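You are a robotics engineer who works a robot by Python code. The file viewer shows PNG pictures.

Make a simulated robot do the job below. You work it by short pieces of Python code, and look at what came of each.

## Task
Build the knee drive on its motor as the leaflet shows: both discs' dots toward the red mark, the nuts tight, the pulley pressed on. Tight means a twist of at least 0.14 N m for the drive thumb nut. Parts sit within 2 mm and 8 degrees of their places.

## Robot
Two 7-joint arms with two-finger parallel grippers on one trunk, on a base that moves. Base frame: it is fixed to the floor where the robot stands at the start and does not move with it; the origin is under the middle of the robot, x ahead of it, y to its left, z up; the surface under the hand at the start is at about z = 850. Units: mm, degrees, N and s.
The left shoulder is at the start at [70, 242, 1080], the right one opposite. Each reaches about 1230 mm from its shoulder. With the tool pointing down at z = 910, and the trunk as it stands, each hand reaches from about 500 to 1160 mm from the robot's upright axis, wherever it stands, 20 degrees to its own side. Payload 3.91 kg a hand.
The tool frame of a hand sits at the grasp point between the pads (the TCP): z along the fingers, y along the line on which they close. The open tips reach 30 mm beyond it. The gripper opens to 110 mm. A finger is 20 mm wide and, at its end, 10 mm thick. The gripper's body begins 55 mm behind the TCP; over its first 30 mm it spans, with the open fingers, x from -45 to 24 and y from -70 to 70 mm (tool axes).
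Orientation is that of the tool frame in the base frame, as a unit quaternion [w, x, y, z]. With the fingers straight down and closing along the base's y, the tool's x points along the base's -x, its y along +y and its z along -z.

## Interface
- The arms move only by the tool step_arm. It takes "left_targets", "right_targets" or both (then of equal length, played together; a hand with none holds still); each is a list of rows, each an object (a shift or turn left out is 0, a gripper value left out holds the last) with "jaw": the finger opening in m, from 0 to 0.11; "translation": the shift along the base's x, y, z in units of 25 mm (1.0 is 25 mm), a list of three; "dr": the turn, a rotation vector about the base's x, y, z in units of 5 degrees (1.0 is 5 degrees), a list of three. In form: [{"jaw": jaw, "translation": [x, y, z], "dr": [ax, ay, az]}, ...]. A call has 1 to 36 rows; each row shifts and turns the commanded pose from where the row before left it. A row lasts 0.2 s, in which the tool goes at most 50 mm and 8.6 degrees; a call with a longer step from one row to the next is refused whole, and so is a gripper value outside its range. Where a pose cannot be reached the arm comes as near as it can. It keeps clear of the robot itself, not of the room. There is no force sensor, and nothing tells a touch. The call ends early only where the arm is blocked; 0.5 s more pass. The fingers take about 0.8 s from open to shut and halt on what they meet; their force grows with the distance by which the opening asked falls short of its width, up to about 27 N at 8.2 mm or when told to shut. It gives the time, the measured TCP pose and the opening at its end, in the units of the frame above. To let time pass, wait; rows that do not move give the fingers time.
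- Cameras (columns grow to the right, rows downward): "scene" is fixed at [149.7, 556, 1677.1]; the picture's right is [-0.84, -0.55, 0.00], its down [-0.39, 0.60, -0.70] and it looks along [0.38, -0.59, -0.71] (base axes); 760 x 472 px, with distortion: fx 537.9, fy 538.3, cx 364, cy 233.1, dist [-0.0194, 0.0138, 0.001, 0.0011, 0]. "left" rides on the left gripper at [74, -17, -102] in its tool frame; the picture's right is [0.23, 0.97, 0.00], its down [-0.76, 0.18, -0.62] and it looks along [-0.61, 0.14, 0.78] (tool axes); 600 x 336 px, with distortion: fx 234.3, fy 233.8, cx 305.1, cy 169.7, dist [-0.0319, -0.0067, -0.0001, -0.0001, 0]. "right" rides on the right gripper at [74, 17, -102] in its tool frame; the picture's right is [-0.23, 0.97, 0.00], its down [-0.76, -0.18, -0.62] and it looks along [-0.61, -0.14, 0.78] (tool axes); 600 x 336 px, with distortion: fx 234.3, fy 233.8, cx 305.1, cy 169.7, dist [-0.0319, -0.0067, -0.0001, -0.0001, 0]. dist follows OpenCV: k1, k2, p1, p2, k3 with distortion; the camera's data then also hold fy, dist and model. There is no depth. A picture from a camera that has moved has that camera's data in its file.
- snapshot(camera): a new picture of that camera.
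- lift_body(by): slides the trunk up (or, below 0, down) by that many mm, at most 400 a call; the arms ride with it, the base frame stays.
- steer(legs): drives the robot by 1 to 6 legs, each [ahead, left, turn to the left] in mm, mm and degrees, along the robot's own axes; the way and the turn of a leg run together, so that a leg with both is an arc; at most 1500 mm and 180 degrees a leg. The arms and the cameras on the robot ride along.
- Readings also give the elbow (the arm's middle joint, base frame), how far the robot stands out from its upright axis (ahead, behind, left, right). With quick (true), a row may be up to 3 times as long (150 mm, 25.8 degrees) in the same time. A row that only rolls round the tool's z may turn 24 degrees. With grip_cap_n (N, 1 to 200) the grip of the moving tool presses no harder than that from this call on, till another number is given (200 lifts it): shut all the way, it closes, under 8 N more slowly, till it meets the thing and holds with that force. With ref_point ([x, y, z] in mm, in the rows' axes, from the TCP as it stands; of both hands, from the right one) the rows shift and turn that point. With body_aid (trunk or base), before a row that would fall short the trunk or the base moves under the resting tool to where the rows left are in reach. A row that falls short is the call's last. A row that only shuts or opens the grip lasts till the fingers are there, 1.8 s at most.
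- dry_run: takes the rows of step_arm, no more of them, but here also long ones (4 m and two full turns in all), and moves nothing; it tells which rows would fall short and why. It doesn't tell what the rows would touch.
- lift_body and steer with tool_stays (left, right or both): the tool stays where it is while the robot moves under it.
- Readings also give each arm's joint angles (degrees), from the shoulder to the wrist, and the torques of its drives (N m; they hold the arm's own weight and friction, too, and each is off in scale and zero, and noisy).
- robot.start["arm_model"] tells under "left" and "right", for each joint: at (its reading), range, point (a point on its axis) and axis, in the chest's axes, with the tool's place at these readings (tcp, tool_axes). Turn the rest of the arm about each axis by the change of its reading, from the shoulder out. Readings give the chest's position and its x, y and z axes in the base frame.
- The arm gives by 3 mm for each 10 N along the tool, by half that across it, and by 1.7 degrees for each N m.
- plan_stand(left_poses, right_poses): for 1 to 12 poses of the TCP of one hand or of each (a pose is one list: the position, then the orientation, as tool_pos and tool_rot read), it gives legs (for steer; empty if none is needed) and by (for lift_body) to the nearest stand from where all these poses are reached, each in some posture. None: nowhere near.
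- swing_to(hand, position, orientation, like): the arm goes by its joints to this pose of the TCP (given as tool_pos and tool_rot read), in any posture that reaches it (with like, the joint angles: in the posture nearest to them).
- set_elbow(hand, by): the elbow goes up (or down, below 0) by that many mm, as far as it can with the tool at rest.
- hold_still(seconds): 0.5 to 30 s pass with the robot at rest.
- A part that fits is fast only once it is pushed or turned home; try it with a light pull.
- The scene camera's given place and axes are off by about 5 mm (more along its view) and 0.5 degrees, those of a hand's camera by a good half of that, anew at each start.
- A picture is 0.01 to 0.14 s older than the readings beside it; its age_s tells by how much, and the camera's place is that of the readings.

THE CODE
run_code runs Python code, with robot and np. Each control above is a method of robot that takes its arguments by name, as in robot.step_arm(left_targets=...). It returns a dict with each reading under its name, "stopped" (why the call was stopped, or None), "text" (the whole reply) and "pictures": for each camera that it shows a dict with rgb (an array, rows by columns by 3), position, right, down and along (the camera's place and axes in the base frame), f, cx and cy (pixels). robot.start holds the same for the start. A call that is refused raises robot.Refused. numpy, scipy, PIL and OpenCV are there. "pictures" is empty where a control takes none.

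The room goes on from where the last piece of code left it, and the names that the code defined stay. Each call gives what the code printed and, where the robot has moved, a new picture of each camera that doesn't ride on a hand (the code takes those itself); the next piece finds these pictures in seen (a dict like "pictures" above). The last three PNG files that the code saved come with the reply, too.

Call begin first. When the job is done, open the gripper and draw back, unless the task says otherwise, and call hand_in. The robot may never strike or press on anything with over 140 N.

Request:
begin()

```text
The code runs in /workdir/runs/start0.
time: 0.0
left_tool_pos: [556.9, 318.6, 1184.0]
left_tool_rot: [-0.001, 0.0, 1.0, 0.0]
left_width: 110.2
left_joint angles: [101.8, 63.3, -65.9, 122.5, 114.6, -115.2, 65.9]
left_joint torques: [31.74, -5.74, 15.31, -5.75, -0.07, 0.26, -0.15]
left_elbow: [334.0, 710.1, 1151.5]
right_tool_pos: [722.8, -330.5, 1124.7]
right_tool_rot: [-0.001, 0.0, 1.0, 0.0]
right_width: 110.2
right_joint angles: [90.8, 54.6, -64.0, 105.2, -82.4, 115.3, -127.6]
right_joint torques: [44.37, 0.23, 17.4, -1.0, -0.18, 0.03, 0.13]
right_elbow: [410.1, -665.0, 1099.6]
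trunk travel left (down, up): [-525.0, 415.0]
robot x, y, heading: [-2.2, -4.6, 0.0]
stands out: [789.0, 270.0, 802.0, 759.0]
chest position: [8.8, 0.4, 1078.2]
chest axes: [[1.0, 0.0, -0.0084], [0.0, 1.0, -0.0002], [0.0084, 0.0002, 1.0]]
at 0 s; pictures: scene
```

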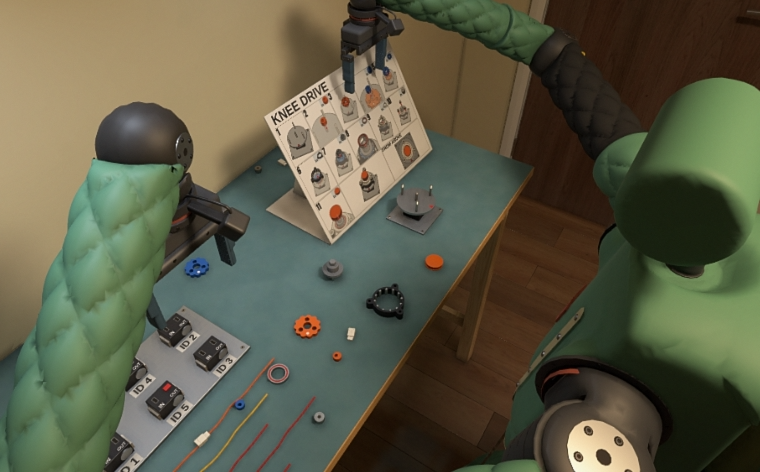

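```python
from PIL import Image
import cv2, json
print(robot.start.keys())
print(robot.start['arm_model'])
def save(p,name,scale=1):
    im=Image.fromarray(p['rgb'])
    if scale!=1: im=im.resize((int(im.width*scale),int(im.height*scale)),Image.LANCZOS)
    im.save(name)
for c in ['scene','left','right']:
    r=robot.snapshot(camera=c)
    p=r['pictures'][c]
    print(c,{k:v for k,v in p.items() if k!='rgb'})
    save(p,c+'.png',2)
print(r['text'])
```

```text
dict_keys(['stopped', 'text', 'time', 'left_tool_pos', 'left_tool_rot', 'left_width', 'left_joint angles', 'left_joint torques', 'left_elbow', 'right_tool_pos', 'right_tool_rot', 'right_width', 'right_joint angles', 'right_joint torques', 'right_elbow', 'trunk travel left (down, up)', 'robot x, y, heading', 'stands out', 'chest position', 'chest axes', 'pictures', 'arm_model'])
{'left': {'at': [101.84, 63.31, -65.92, 122.46, 114.58, -115.22, 65.87], 'range': [[-66.0, 170.0], [-23.0, 147.0], [-147.0, 147.0], [2.0, 144.0], [-164.0, 164.0], [-115.0, 115.0], [-172.0, 172.0]], 'point': [[60.9, 155.7, 1.3], [60.9, 242.3, 1.3], [132.1, 387.2, 16.9], [324.6, 710.2, 74.5], [410.6, 598.2, 157.8], [533.9, 317.9, 304.3], [534.8, 317.9, 249.3]], 'axis': [[0.0, -1.0, -0.0002], [-0.2133, -0.0002, 0.977], [-0.4388, -0.8934, -0.096], [0.5509, -0.1831, -0.8143], [-0.3635, 0.8256, -0.4315], [-0.9123, -0.4092, -0.0144], [-0.0156, -0.0004, 0.9999]], 'slides': [False, False, False, False, False, False, False], 'tcp': [536.9, 318.0, 114.3], 'tool_axes': [[-0.9999, -0.0005, -0.0156], [-0.0005, 1.0, 0.0004], [0.0156, 0.0004, -0.9999]]}, 'right': {'at': [90.83, 54.59, -64.0, 105.24, -82.36, 115.29, -127.59], 'range': [[-66.0, 170.0], [-23.0, 147.0], [-147.0, 147.0], [2.0, 144.0], [-164.0, 164.0], [-115.0, 115.0], [-172.0, 172.0]], 'point':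 [[60.9, -156.1, 1.2], [60.9, -242.7, 1.2], [154.9, -374.9, 3.3], [401.1, -664.1, 25.2], [515.9, -573.8, 99.7], [700.8, -330.5, 247.5], [701.6, -330.5, 192.5]], 'axis': [[0.0, -1.0, -0.0002], [0.0229, 0.0002, -0.9997], [0.5793, -0.815, 0.0131], [-0.3777, -0.2542, 0.8904], [0.5447, 0.7167, 0.4356], [-0.7924, 0.6099, -0.0127], [0.0158, -0.0003, -0.9999]], 'slides': [False, False, False, False, False, False, False], 'tcp': [703.8, -330.5, 57.5], 'tool_axes': [[-0.9999, -0.0001, -0.0158], [-0.0001, 1.0, -0.0003], [0.0158, -0.0003, -0.9999]]}}
scene {'position': array([ 149.7,  556. , 1677.1]), 'right': array([-0.8361, -0.5486,  0.    ]), 'down': array([-0.3915,  0.5966, -0.7006]), 'along': array([ 0.3843, -0.5857, -0.7136]), 'f': 537.9, 'cx': 364.0, 'cy': 233.1, 'fy': 538.3, 'dist': array([-0.0194,  0.0138,  0.001 ,  0.0011,  0.    ]), 'model': 'radial', 'age_s': 0.074}
left {'position': array([ 483.5,  302. , 1285.3]), 'right': array([-2.294e-01,  9.733e-01, -2.000e-04]), 'down': array([0.7614, 0.1796, 0.623 ]), 'along': array([ 0.6065,  0.1427, -0.7822]), 'f': 234.3, 'cx': 305.1, 'cy': 169.7, 'fy': 233.8, 'dist': array([-0.0319, -0.0067, -0.0001, -0.0001,  0.    ]), 'model': 'radial', 'age_s': 0.047}
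right {'position': array([ 649.9, -312.7, 1227.4]), 'right': array([ 0.2266,  0.974 , -0.0015]), 'down': array([ 0.7625, -0.1764,  0.6225]), 'along': array([ 0.6061, -0.1422, -0.7826]), 'f': 234.3, 'cx': 305.1, 'cy': 169.7, 'fy': 233.8, 'dist': array([-0.0319, -0.0067, -0.0001, -0.0001,  0.    ]), 'model': 'radial', 'age_s': 0.029}
taken
at 0 s; pictures: scene.png, left.png, right.png
```

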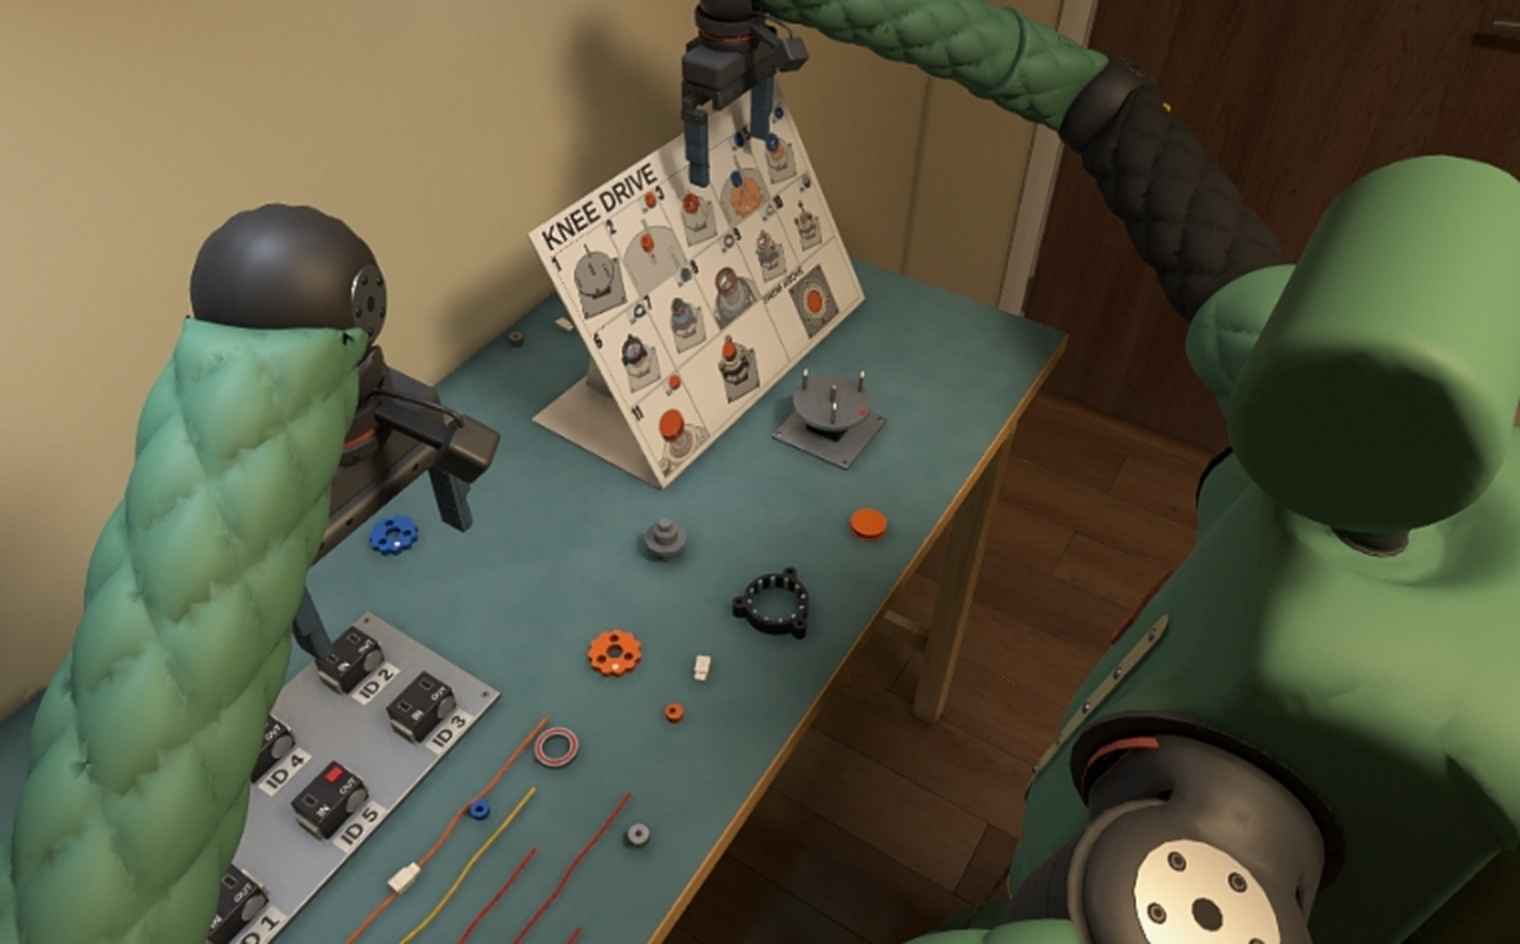

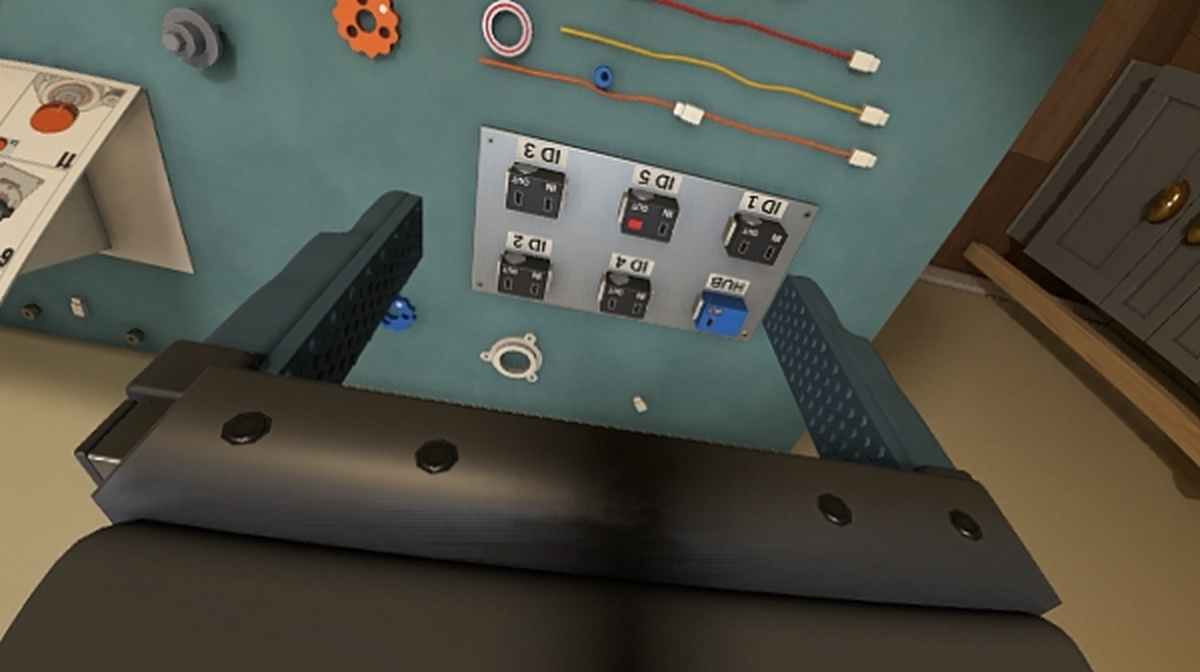

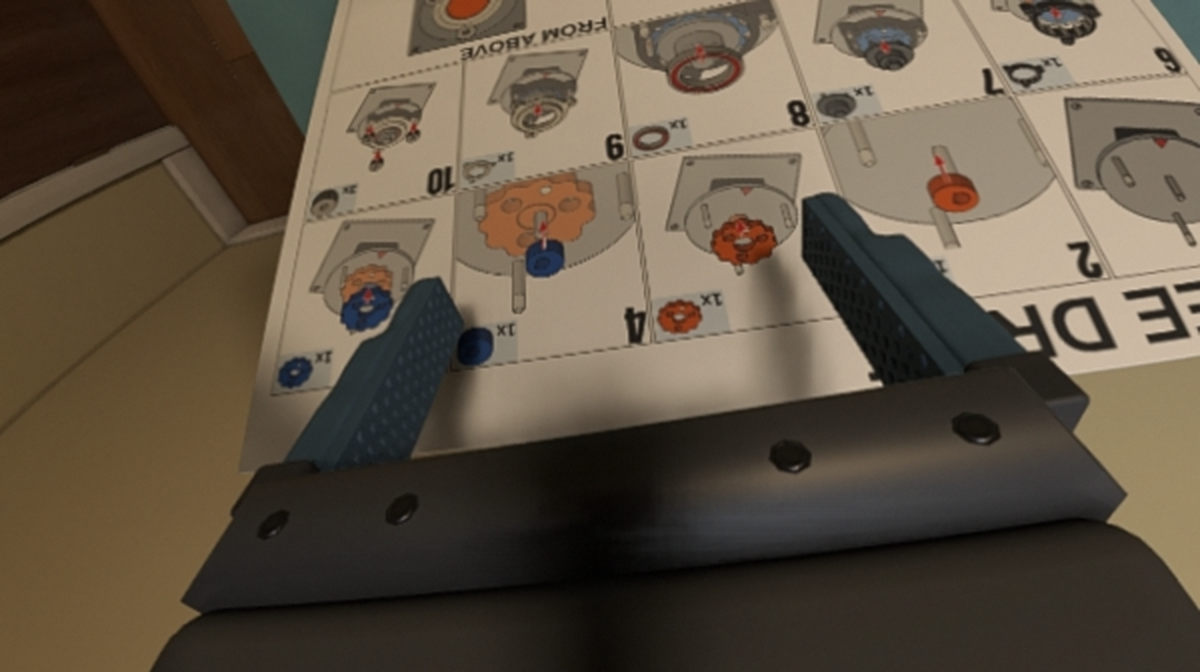

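```python
lib = r'''
import numpy as np, cv2, time
from PIL import Image, ImageDraw
from scipy.spatial.transform import Rotation as Rot
def save(p,name,scale=1,rot180=False,crop=None):
    a=p['rgb'] if isinstance(p,dict) else p
    im=Image.fromarray(a)
    if crop is not None: im=im.crop(crop)
    if scale!=1: im=im.resize((int(im.width*scale),int(im.height*scale)),Image.BICUBIC)
    if rot180: im=im.rotate(180)
    im.save(name)
def Kof(p): return np.array([[p['f'],0,p['cx']],[0,p['fy'],p['cy']],[0,0,1.]])
def Rof(p):
    R=np.array([p['right'],p['down'],p['along']],float).T
    U,S,Vt=np.linalg.svd(R); return U@Vt
def rays(p,uv):
    uv=np.asarray(uv,float).reshape(-1,1,2)
    n=cv2.undistortPoints(uv,Kof(p),np.asarray(p['dist'],float)).reshape(-1,2)
    d=np.c_[n,np.ones(len(n))]@Rof(p).T
    return d/np.linalg.norm(d,axis=1,keepdims=True)
def onz(p,uv,z):
    d=rays(p,uv); o=np.asarray(p['position'],float)
    t=(z-o[2])/d[:,2]
    r=o+d*t[:,None]
    return r[0] if np.ndim(uv)==1 else r
def proj(p,X):
    X0=np.asarray(X,float); X=X0.reshape(-1,3)
    c=(X-p['position'])@Rof(p)
    x=c[:,0]/c[:,2]; y=c[:,1]/c[:,2]; k1,k2,p1,p2,k3=p['dist']
    r2=x*x+y*y; s=1+k1*r2+k2*r2*r2+k3*r2**3
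    xd=x*s+2*p1*x*y+p2*(r2+2*x*x); yd=y*s+p1*(r2+2*y*y)+2*p2*x*y
    r=np.c_[p['f']*xd+p['cx'],p['fy']*yd+p['cy']]
    return r[0] if X0.ndim==1 else r
def tri(obs):
    A=np.zeros((3,3)); b=np.zeros(3)
    for p,uv in obs:
        d=rays(p,uv)[0]; M=np.eye(3)-np.outer(d,d); A+=M; b+=M@p['position']
    X=np.linalg.solve(A,b)
    return X,[np.round(proj(p,X)-uv,1) for p,uv in obs]
def q2R(q): return Rot.from_quat([q[1],q[2],q[3],q[0]])
def R2q(R):
    q=R.as_quat(); return [float(q[3]),float(q[0]),float(q[1]),float(q[2])]
DOWN=q2R([0,0,1,0])
def Rz(a): return Rot.from_euler('z',a,degrees=True)
def Ry(a): return Rot.from_euler('y',a,degrees=True)
def Rx(a): return Rot.from_euler('x',a,degrees=True)
def ori(yaw=0,pitch=0,roll=0):
    # pitch>0: fingers lean forward (+x) before yaw
    return Rz(yaw)*Ry(-pitch)*Rx(roll)*DOWN
'''
open('lib.py','w').write(lib)
exec(lib)
np.set_printoptions(precision=2,suppress=True,linewidth=160)
S=robot.snapshot(camera='scene')['pictures']['scene']
L=robot.snapshot(camera='left')['pictures']['left']
Rr=robot.snapshot(camera='right')['pictures']['right']
pts={'motorbase':(828,437),'pulley?':(868,524),'ring':(772,603),'carrier':(664,543),'odisc':(614,652),'bdisc':(394,535),'ocam':(674,713),'bcam':(480,809),'bearing':(556,747),'grey':(637,835),'nut':(516,339),'lfL':(663,488),'lfR':(864,299),'standback':(533,418),'tablecorner':(1067,335),'edge':(650,940),'conn':(702,667)}
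for k,v in pts.items(): print(k,onz(S,np.array(v)/2,850))
for k,v in {'cap':(515,358),'nut1':(31,312),'nut2':(135,337),'bdisc':(399,314),'bearing':(507,28),'bcam':(603,76),'odisc':(367,22)}.items(): print(k,onz(L,np.array(v)/2,850))
print(tri([(S,np.array((556,747))/2),(L,np.array((507,28))/2)]))
print(tri([(S,np.array((480,809))/2),(L,np.array((603,76))/2)]))
```

```text
motorbase [ 527.46 -221.48  850.  ]
pulley? [ 429.95 -132.26  850.  ]
ring [459.28   7.39 850.  ]
carrier [589.64   3.   850.  ]
odisc [551.51 135.26 850.  ]
bdisc [825.39 145.08 850.  ]
ocam [468.13 157.41 850.  ]
bcam [549.33 319.04 850.  ]
bearing [533.54 240.45 850.  ]
grey [428.02 265.95 850.  ]
nut [ 931.04 -162.77  850.  ]
lfL [634.89 -58.26 850.  ]
lfR [ 614.   -466.96  850.  ]
standback [820.96 -65.89 850.  ]
tablecorner [ 371.46 -539.39  850.  ]
edge [370.21 327.42 850.  ]
conn [474.49 104.23 850.  ]
cap [876.31 274.34 850.  ]
nut1 [ 942.41 -320.61  850.  ]
nut2 [ 952.36 -191.8   850.  ]
bdisc [840.26 137.31 850.  ]
bearing [534.7  230.73 850.  ]
bcam [551.04 311.71 850.  ]
odisc [553.99 122.28 850.  ]
(array([538.39, 231.6 , 835.5 ]), [array([ 2. , -0.9]), array([1.9, 1.9])])
(array([554.7 , 313.53, 835.73]), [array([ 1.3, -0.2]), array([0.7, 1.1])])
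at 0 s; pictures: none, as the robot has not moved
```

```python
lib2 = r'''
ST={}
def upd(r):
    for k,v in r.items():
        if k not in('pictures',): ST[k]=v
    if r.get('stopped'): print('STOPPED:',r['stopped'])
    return r
def pose(h): return np.array(ST[h+'_tool_pos'],float), q2R(ST[h+'_tool_rot'])
def mkrows(dp,dR=None,step=30,astep=7,jaw=None,nmin=1):
    rv=np.zeros(3) if dR is None else np.degrees(dR.as_rotvec())
    dp=np.asarray(dp,float)
    n=int(max(nmin,np.ceil(np.linalg.norm(dp)/step-1e-9),np.ceil(np.linalg.norm(rv)/astep-1e-9)))
    rows=[]
    for i in range(n):
        r={'translation':[float(x) for x in dp/n/25],'dr':[float(x) for x in rv/n/5]}
        if jaw is not None: r['jaw']=jaw/1000
        rows.append(r)
    return rows
def run(h,rows,**kw):
    r=None
    for i in range(0,len(rows),36):
        r=upd(robot.step_arm(**{h+'_targets':rows[i:i+36]},**kw))
        if r.get('stopped'): break
    return r
def goto(h,p=None,R=None,step=30,astep=7,jaw=None,dry=False,**kw):
    p0,R0=pose(h)
    dp=np.zeros(3) if p is None else np.asarray(p,float)-p0
    dR=None if R is None else R*R0.inv()
    rows=mkrows(dp,dR,step,astep,jaw)
    if dry:
        r=robot.dry_run(**{h+'_targets':rows[:36]}); print(r['text']); return r
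    return run(h,rows,**kw)
def rel(h,dp,dR=None,step=30,astep=7,jaw=None,**kw):
    return run(h,mkrows(dp,dR,step,astep,jaw),**kw)
def grip(h,w,**kw):
    return upd(robot.step_arm(**{h+'_targets':[{'jaw':w/1000}]},**kw))
def snap(c):
    return robot.snapshot(camera=c)['pictures'][c]
def ypr(R):
    M=R*DOWN.inv(); a=M.as_euler('ZYX',degrees=True); return np.array([a[0],-a[1],a[2]])
def show(h):
    p,R=pose(h); print(h,p,'ypr',ypr(R),'w',ST[h+'_width'],'q',ST[h+'_joint angles'],'t',ST['time'])
'''
open('lib2.py','w').write(lib2)
exec(lib2)
upd(robot.start)
print(tri([(S,np.array((783,95))/2),(Rr,np.array((240,470))/2)]))
r=goto('right',[560,-280,1180],ori(0,0),dry=True)
r=goto('right',[560,-280,1180],ori(0,0)); print(r['text']); print(r['pictures'].keys())
show('right')
p=snap('right'); save(p,'r.png',2,True)
```

```text
(array([ 812.01, -571.29, 1049.07]), [array([-2., -8.]), array([  6.1, -16.9])])
every row is in reach
time: 2.5
left_tool_pos: [557.1, 318.5, 1183.9]
left_tool_rot: [-0.001, 0.0, 1.0, 0.0]
left_width: 110.2
left_joint angles: [101.7, 63.2, -66.0, 122.3, 114.5, -115.2, 65.8]
left_joint torques: [30.86, -5.76, 14.43, -4.75, -0.05, 0.15, -0.04]
left_elbow: [335.5, 707.6, 1151.0]
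right_tool_pos: [559.1, -279.8, 1182.8]
right_tool_rot: [-0.001, 0.0, 1.0, -0.001]
right_width: 110.2
right_joint angles: [112.4, 61.0, -79.0, 122.8, -63.4, 108.8, -112.7]
right_joint torques: [34.08, -11.71, 16.05, -6.5, -0.24, 0.01, 0.0]
right_elbow: [337.7, -698.0, 1201.6]
right joints allow a turn about the tool's z of: [290.0, -60.0]
trunk travel left (down, up): [-525.0, 415.0]
robot x, y, heading: [-2.2, -4.6, 0.0]
stands out: [619.0, 270.0, 801.0, 783.0]
chest position: [7.2, -0.4, 1080.3]
chest axes: [[1.0, 0.0, -0.0075], [0.0, 1.0, -0.0002], [0.0075, 0.0002, 1.0]]
dict_keys([])
right [ 559.1 -279.8 1182.8] ypr [-0.   -0.11 -0.11] w 110.2 q [112.4, 61.0, -79.0, 122.8, -63.4, 108.8, -112.7] t 2.5
at 2 s; pictures: scene, r.png
```

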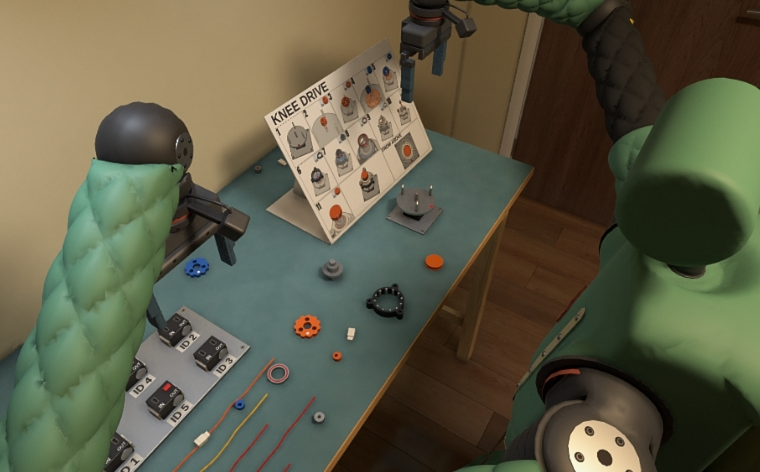

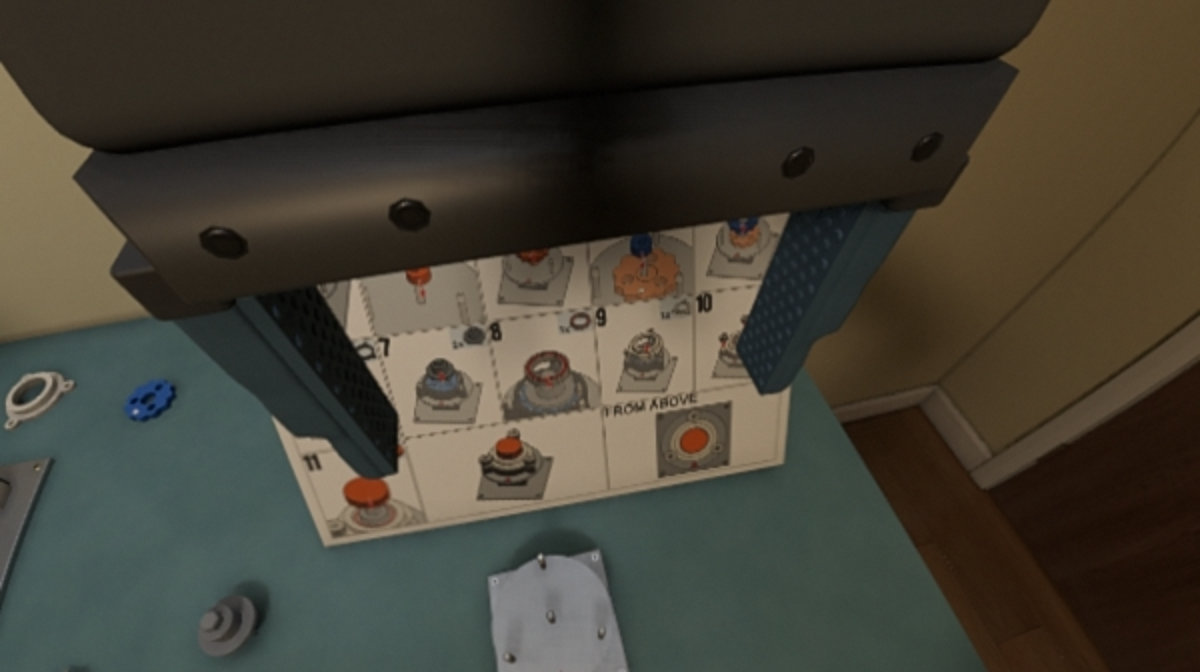

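```python
def ur(u,v,s=2): return np.array([(600*s-u)/s-0.5,(336*s-v)/s-0.5])
def us(u,v,s=2): return np.array([u/s-0.5,v/s-0.5])
R2=p
BL=tri([(S,us(663,488)),(R2,ur(327,546))]); BR=tri([(S,us(864,299)),(R2,ur(783,463))])
TR=tri([(S,np.array([388,39])),(Rr,us(240,470))])
print(BL,BR,TR)
print(tri([(S,us(833,388)),(R2,ur(549,612))]))
print(tri([(S,us(664,523)),(R2,ur(208,622))]))
print(tri([(S,us(394,535)),(R2,ur(150,399))]))
```

```text
(array([639.35, -60.67, 847.77]), [array([-0.5, -0.3]), array([-0.2, -0.7])]) (array([ 630.01, -501.54,  823.2 ]), [array([0.4, 0.1]), array([0.4, 0.5])]) (array([ 921.92, -740.49,  960.09]), [array([-1.5, -2.1]), array([-0.3, -3.9])])
(array([ 540.21, -245.43,  899.84]), [array([-0.2, -0. ]), array([-0.1, -0.3])])
(array([587.31,   6.33, 886.97]), [array([-0.3, -0.2]), array([-0.1, -0.5])])
(array([830.96, 144.68, 852.95]), [array([-1.6, -1.7]), array([-0.4, -2.1])])
at 2 s; pictures: none, as the robot has not moved
```

```python
d=rays(S,us(529,234))[0]; t=(-60-S['position'][1])/d[1]; TL=S['position']+d*t; print(TL)
d=rays(S,[388,39])[0]; t=(TL[2]-S['position'][2])/d[2]; print(S['position']+d*t)
r=goto('right',[600,-200,1130],ori(0,25),dry=True)
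r=goto('right',[600,-200,1130],ori(0,25)); show('right')
R3=snap('right'); save(R3,'r.png',2,True)
```

```text
[ 777.95  -60.   1112.95]
[ 748.82 -456.76 1112.95]
every row is in reach
right [ 598.2 -198.9 1127.9] ypr [ 0.12 25.07 -0.03] w 110.2 q [109.3, 56.3, -81.5, 132.0, -90.3, 94.7, -104.9] t 3.7
at 4 s; pictures: scene, r.png
```

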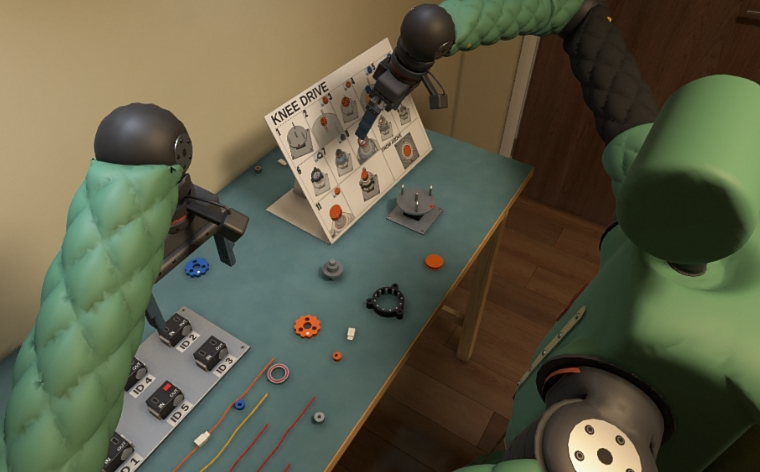

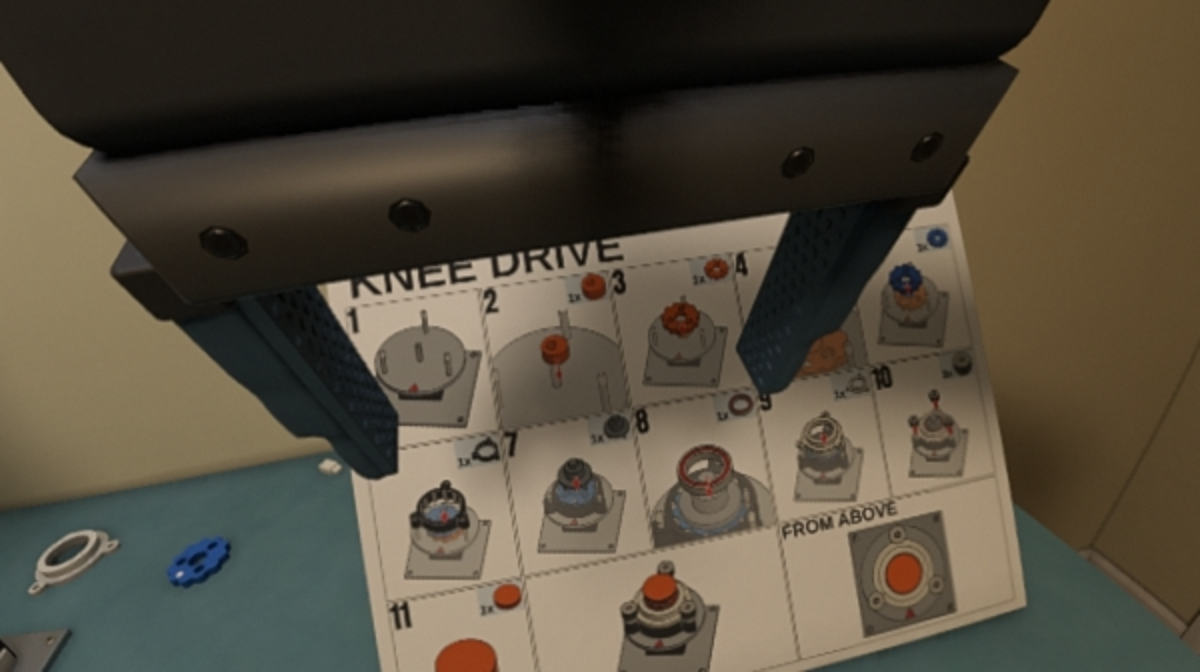

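```python
O=np.array([639,-60,850.]); eu=np.array([614,-467,850.])-O; eu/=np.linalg.norm(eu)
ev=np.array([777,-68,1113.])-O; ev-=eu*(ev@eu); ev/=np.linalg.norm(ev); nn=np.cross(eu,ev); print(nn)
def rect(p,u0,u1,v0,v1,s=5):
    U,V=np.meshgrid(np.arange(u0,u1,1/s),np.arange(v1,v0,-1/s))
    X=O+U[...,None]*eu+V[...,None]*ev
    uv=proj(p,X.reshape(-1,3)).reshape(U.shape+(2,)).astype(np.float32)
    return cv2.remap(p['rgb'],uv[...,0],uv[...,1],cv2.INTER_CUBIC)
Rl=ori(5,25)
LF={}
for (u,v) in [(85,235),(205,235),(325,235)]:
    T=O+u*eu+v*ev
    cam=T+190*nn
    tcp=cam-Rl.apply([74,17,-102])
    tips=[tcp+Rl.apply([x,y,30]) for x in(-10,10) for y in(-65,65)]+[tcp+Rl.apply([-45,y,-55]) for y in(-70,70)]
    print(tcp,min((t-O)@nn for t in tips))
    goto('right',tcp,Rl)
    LF[(u,v)]=snap('right')
    save(rect(LF[(u,v)],u-100,u+100,v-140,v+45,5),f'lf{u}.png')
```

```text
[-0.88  0.05  0.47]
[ 686.28 -148.56 1085.24] 24.62811704755795
[ 678.93 -268.34 1085.24] 24.628117047557808
[ 671.57 -388.11 1085.24] 24.62811704755788
at 9 s; pictures: scene, lf85.png, lf205.png, lf325.png
```

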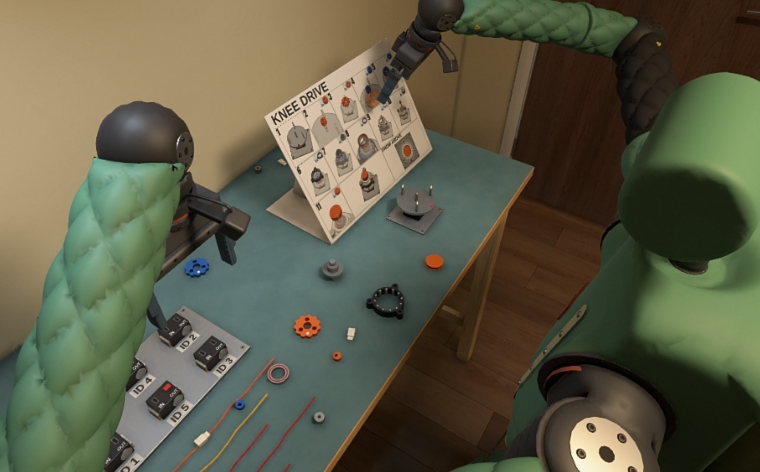

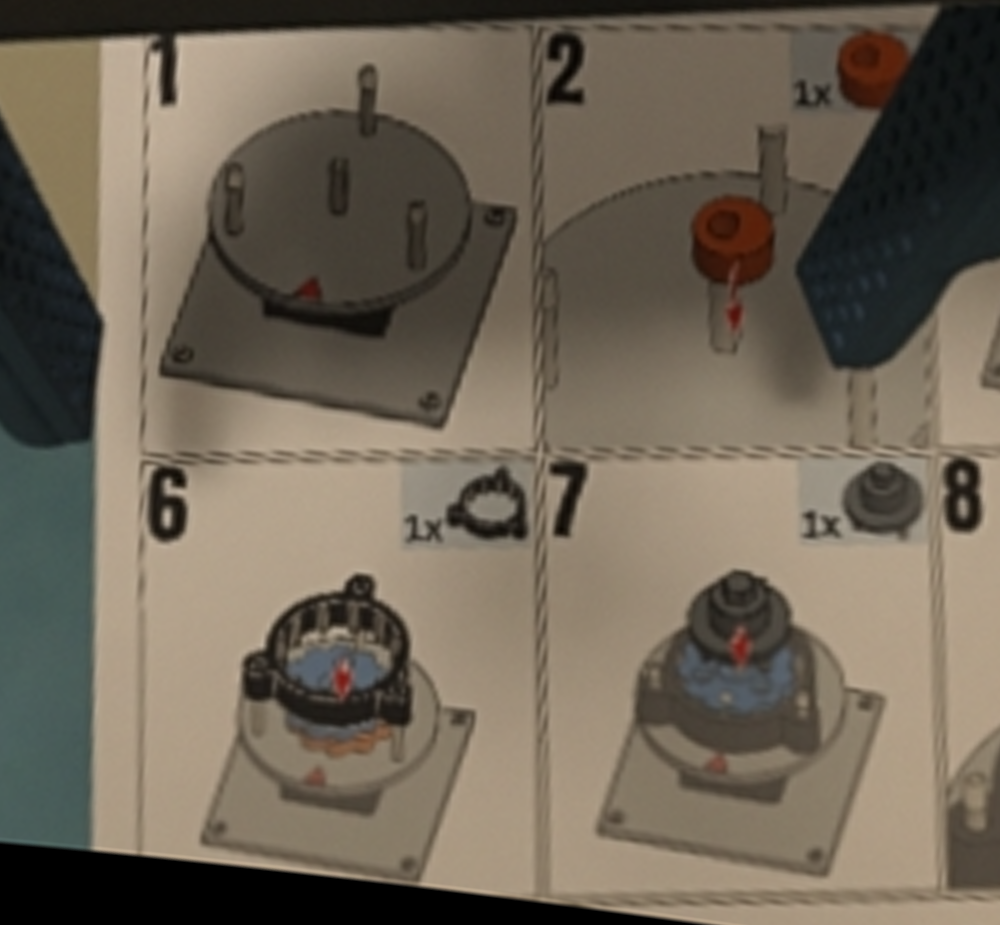

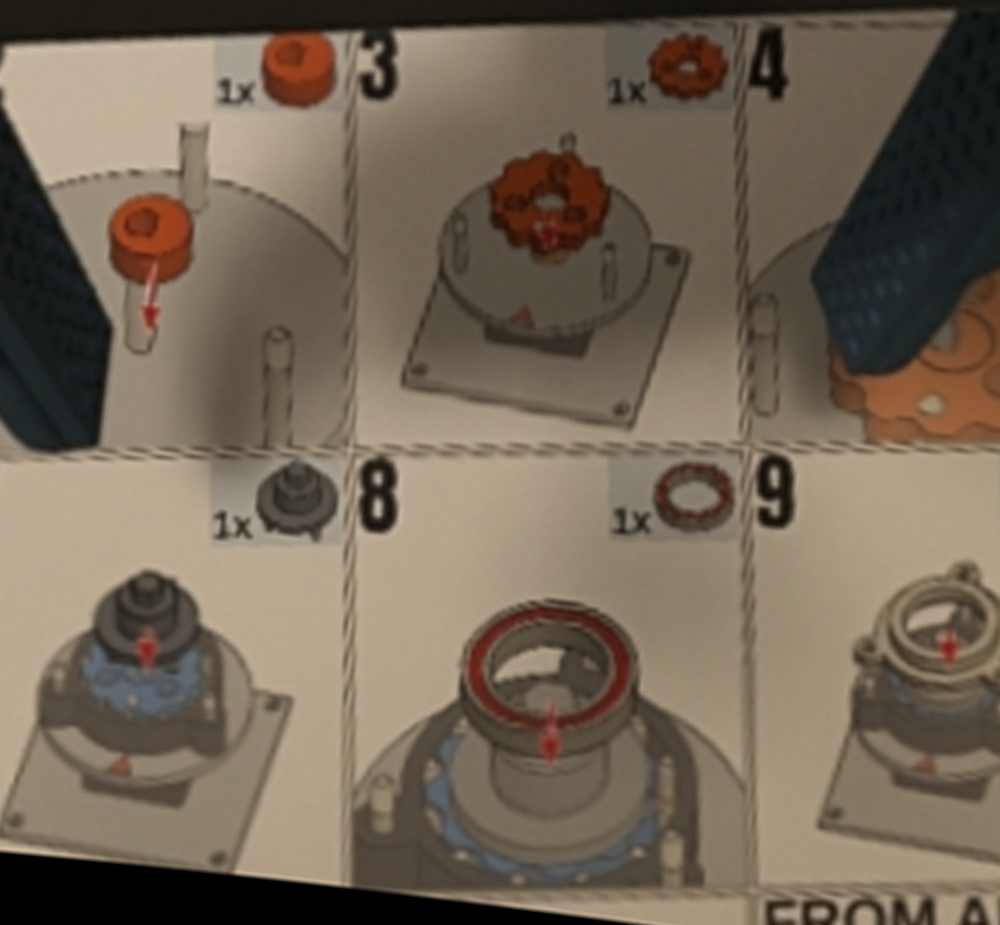

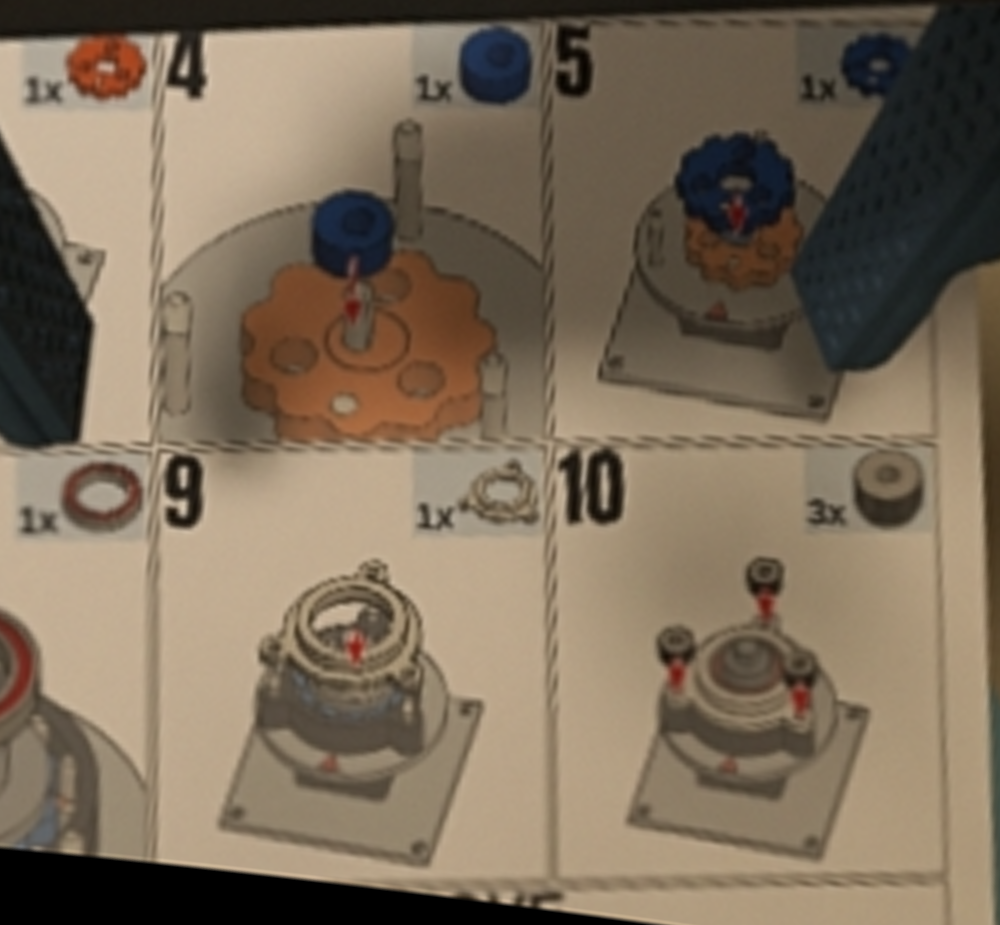

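```python
for (u,v) in [(325,105),(205,105),(70,105)]:
    T=O+u*eu+v*ev
    cam=T+195*nn
    tcp=cam-Rl.apply([74,17,-102])
    tips=[tcp+Rl.apply([x,y,30]) for x in(-10,10) for y in(-65,65)]+[tcp+Rl.apply([-45,y,-55]) for y in(-70,70)]
    print(tcp,min((t-O)@nn for t in tips))
    goto('right',tcp,Rl)
    LF[(u,v)]=snap('right')
    save(rect(LF[(u,v)],u-90,u+90,v-110,v+45,6),f'lf{u}.png')
show('right')
```

```text
[ 606.78 -384.13  972.5 ] 29.628117047557915
[ 614.14 -264.36  972.5 ] 29.628117047557954
[ 622.42 -129.61  972.5 ] 29.628117047557932
right [ 622.1 -130.2  972.4] ypr [ 5.06 24.98 -0.06] w 110.2 q [97.4, 49.5, -89.3, 133.7, -107.2, 86.7, -100.2] t 14.2
at 14 s; pictures: scene, lf325.png, lf205.png, lf70.png
```

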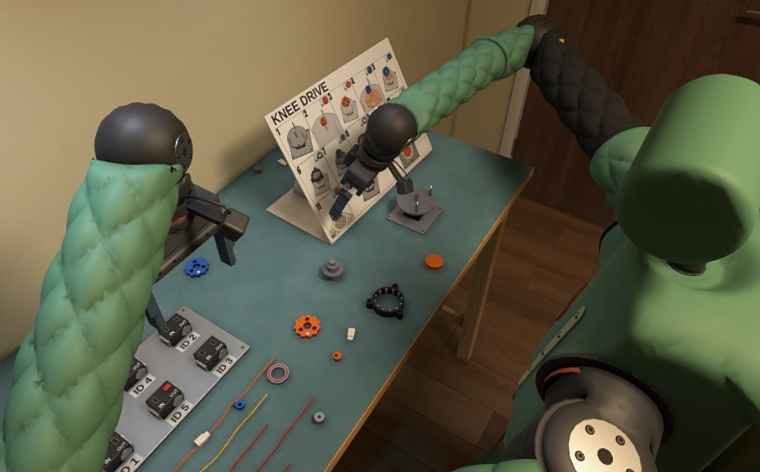

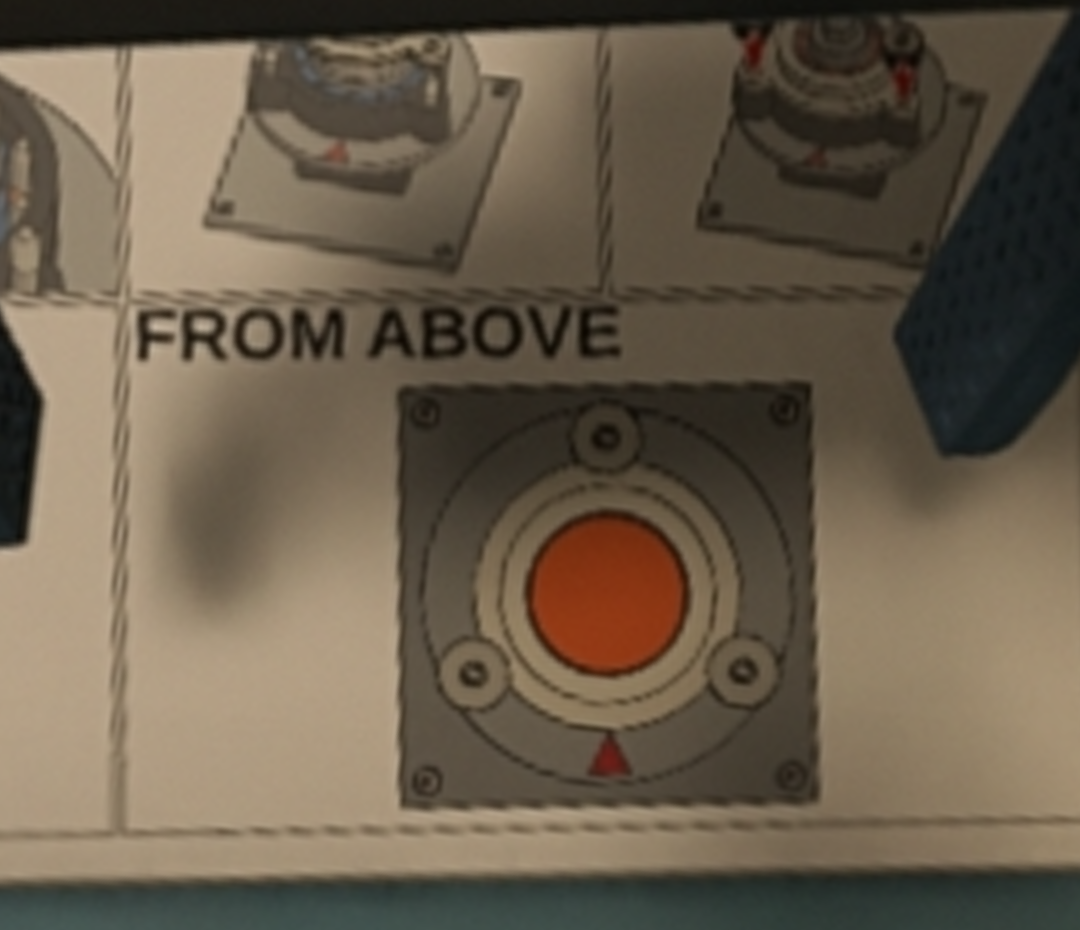

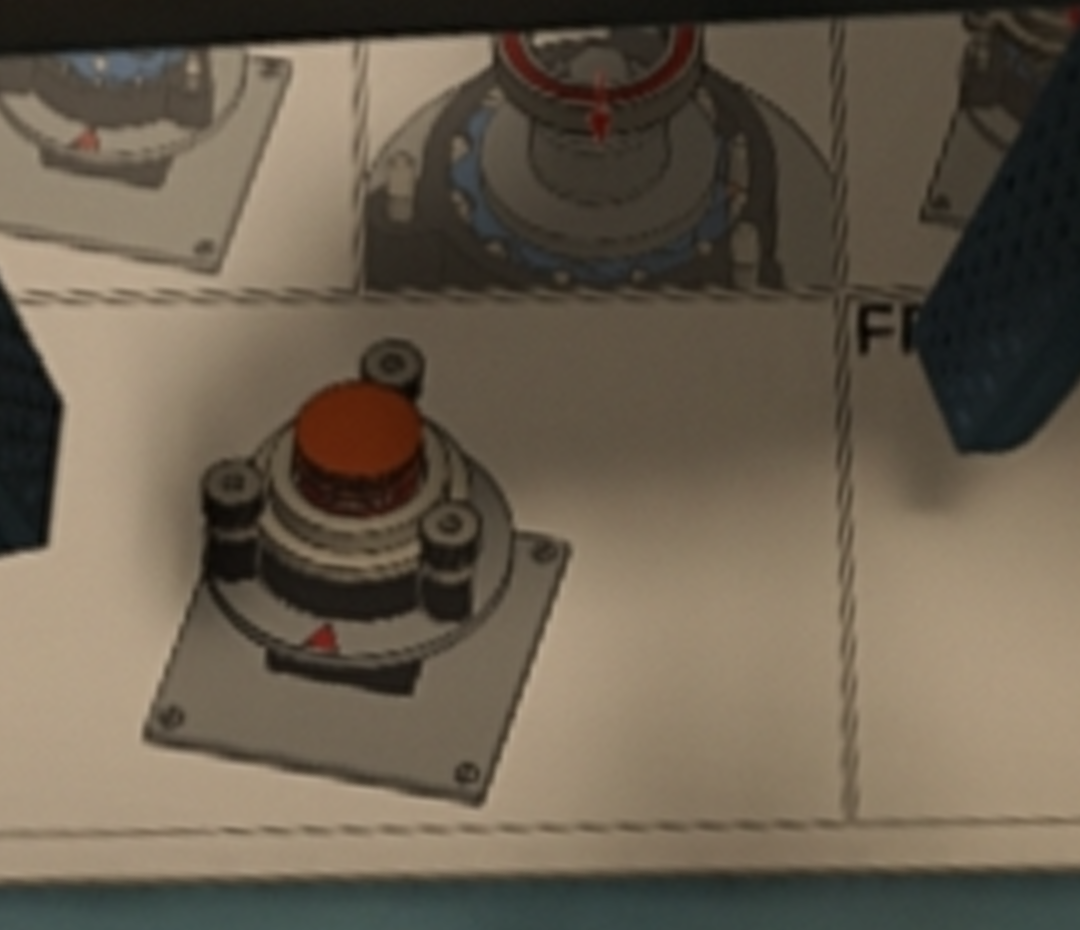

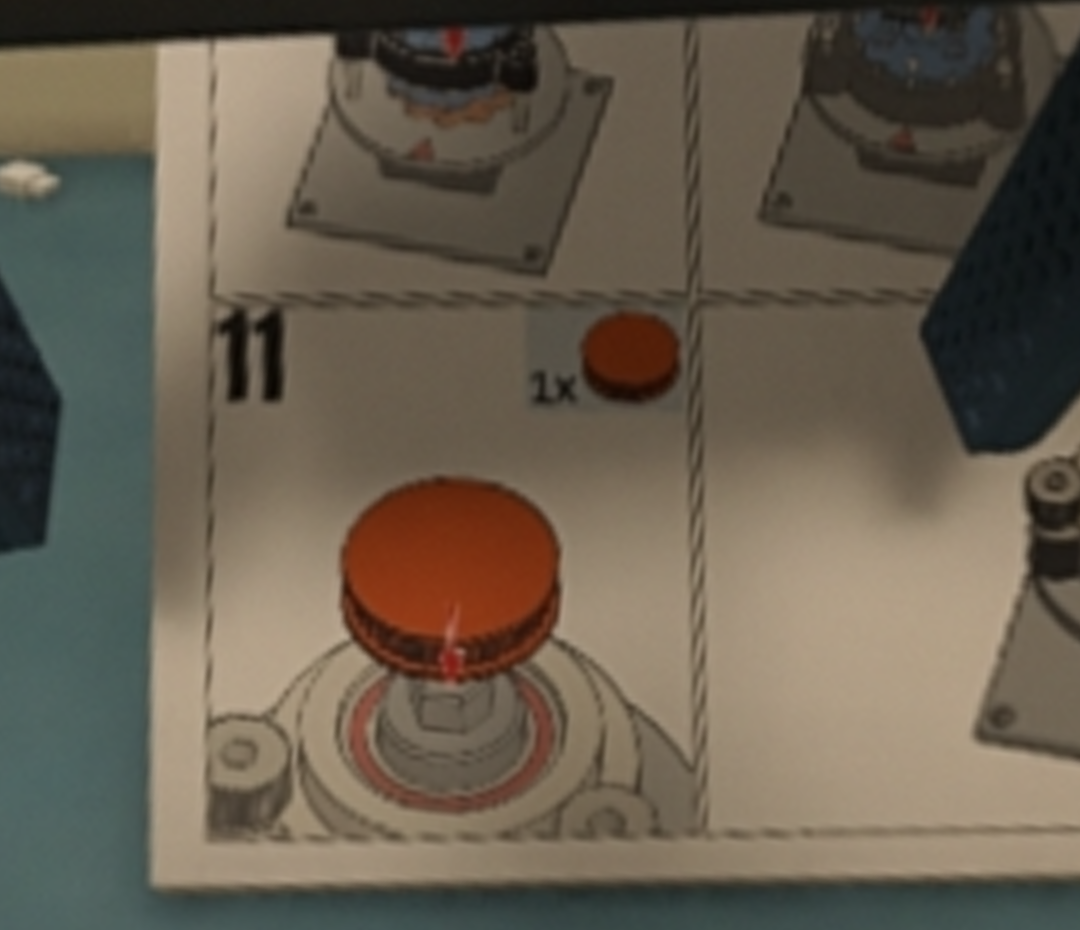

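```python
goto('right',[590,-180,1000],ori(0,10))
goto('right',[550,-245,975],ori(0,0)); show('right')
M1=snap('right'); save(M1,'r.png',2,True)
print(ST['text'])
```

```text
right [ 549.7 -246.1  974.8] ypr [ 0.   -0.11  0.23] w 110.2 q [98.4, 62.6, -87.4, 133.6, -80.6, 94.3, -108.5] t 16.2
time: 16.2
left_tool_pos: [557.2, 317.8, 1184.1]
left_tool_rot: [-0.001, -0.001, 1.0, 0.0]
left_width: 110.2
left_joint angles: [102.4, 63.4, -66.8, 122.3, 114.6, -114.9, 65.6]
left_joint torques: [30.91, -6.17, 14.09, -5.62, -0.12, 0.24, 0.05]
left_elbow: [331.3, 711.8, 1154.4]
right_tool_pos: [549.7, -246.1, 974.8]
right_tool_rot: [-0.001, 0.0, 1.0, 0.002]
right_width: 110.2
right_joint angles: [98.4, 62.6, -87.4, 133.6, -80.6, 94.3, -108.5]
right_joint torques: [36.06, -4.92, 14.83, -2.16, -0.18, -0.01, -0.13]
right_elbow: [350.9, -707.1, 1123.7]
right joints allow a turn about the tool's z of: [280.0, -60.0]
trunk travel left (down, up): [-530.0, 410.0]
robot x, y, heading: [-2.1, -4.5, 0.0]
stands out: [618.0, 270.0, 801.0, 784.0]
chest position: [6.8, -0.9, 1079.1]
chest axes: [[1.0, 0.0006, -0.0071], [-0.0006, 1.0, 0.0004], [0.0071, -0.0004, 1.0]]
at 16 s; pictures: scene, r.png
```

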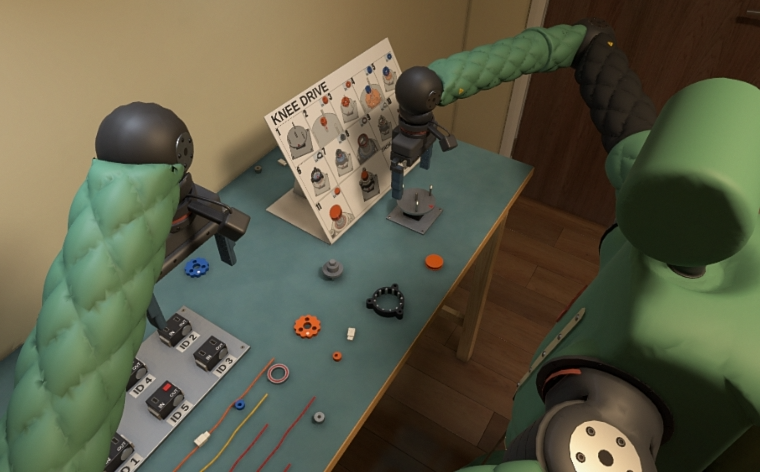

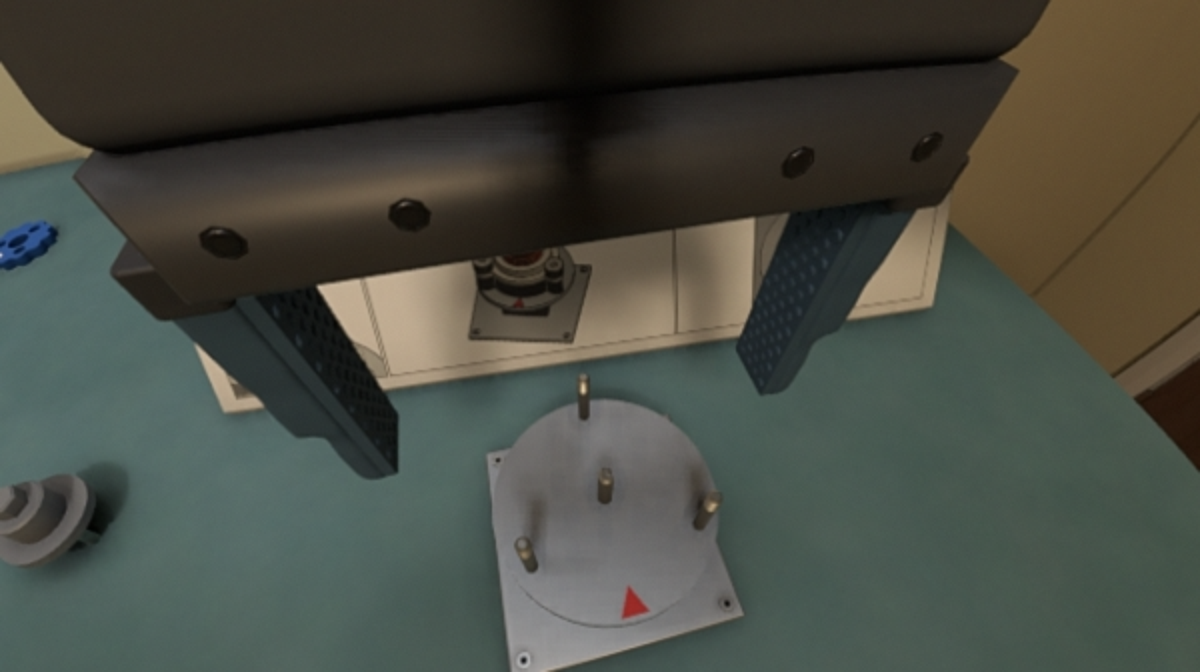

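```python
lib3=r'''
def ortho(p,c,half,z,s=6,grid=None,gain=1.0):
    # picture: up=+x, left=+y
    hx,hy=(half,half) if np.isscalar(half) else half
    xs=c[0]+hx-(np.arange(int(2*hx*s))+0.5)/s; ys=c[1]+hy-(np.arange(int(2*hy*s))+0.5)/s
    Y,X=np.meshgrid(ys,xs)
    P=np.stack([X,Y,np.full_like(X,z)],-1).reshape(-1,3)
    uv=proj(p,P); 
    cc=(P-p['position'])@Rof(p); bad=(cc[:,2]<=0)|(np.hypot(cc[:,0],cc[:,1])>1.8*cc[:,2])
    uv[bad]=-100
    uv=uv.reshape(X.shape+(2,)).astype(np.float32)
    im=cv2.remap(p['rgb'],uv[...,0],uv[...,1],cv2.INTER_CUBIC)
    if gain!=1: im=np.clip(im.astype(float)*gain,0,255).astype(np.uint8)
    if grid:
        im=np.ascontiguousarray(im)
        for x in np.arange(np.ceil((c[0]-hx)/grid)*grid,c[0]+hx,grid):
            r=int((c[0]+hx-x)*s); cv2.line(im,(0,r),(12,r),(255,255,0),1); cv2.putText(im,str(int(x)),(14,r+4),0,0.4,(255,255,0),1)
            for y in np.arange(np.ceil((c[1]-hy)/grid)*grid,c[1]+hy,grid):
                q=int((c[1]+hy-y)*s); cv2.drawMarker(im,(q,r),(255,255,0),cv2.MARKER_CROSS,5,1)
        for y in np.arange(np.ceil((c[1]-hy)/grid)*grid,c[1]+hy,grid):
            q=int((c[1]+hy-y)*s); cv2.putText(im,str(int(y)),(q-14,14),0,0.4,(255,255,0),1)
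    return im
'''
open('lib3.py','w').write(lib3); exec(lib3)
goto('right',[560,-300,1050],ori(0,0))
goto('left',[800,150,1150],ori(0,0)); show('left')
L2=snap('left'); save(L2,'l.png',2,True)
goto('left',[850,80,1200],ori(-50,0)); show('left')
L3=snap('left'); save(L3,'l2.png',2,True)
```

```text
left [ 798.1  151.3 1150.5] ypr [0.   0.23 0.  ] w 110.2 q [106.8, 37.5, -85.0, 93.4, 104.0, -103.7, 58.2] t 20.7
left [ 849.7   78.2 1201. ] ypr [-50.16   0.1   -0.21] w 110.2 q [110.8, 27.3, -87.8, 80.3, 106.5, -103.9, 5.4] t 23.4
at 23 s; pictures: scene, l.png, l2.png
```

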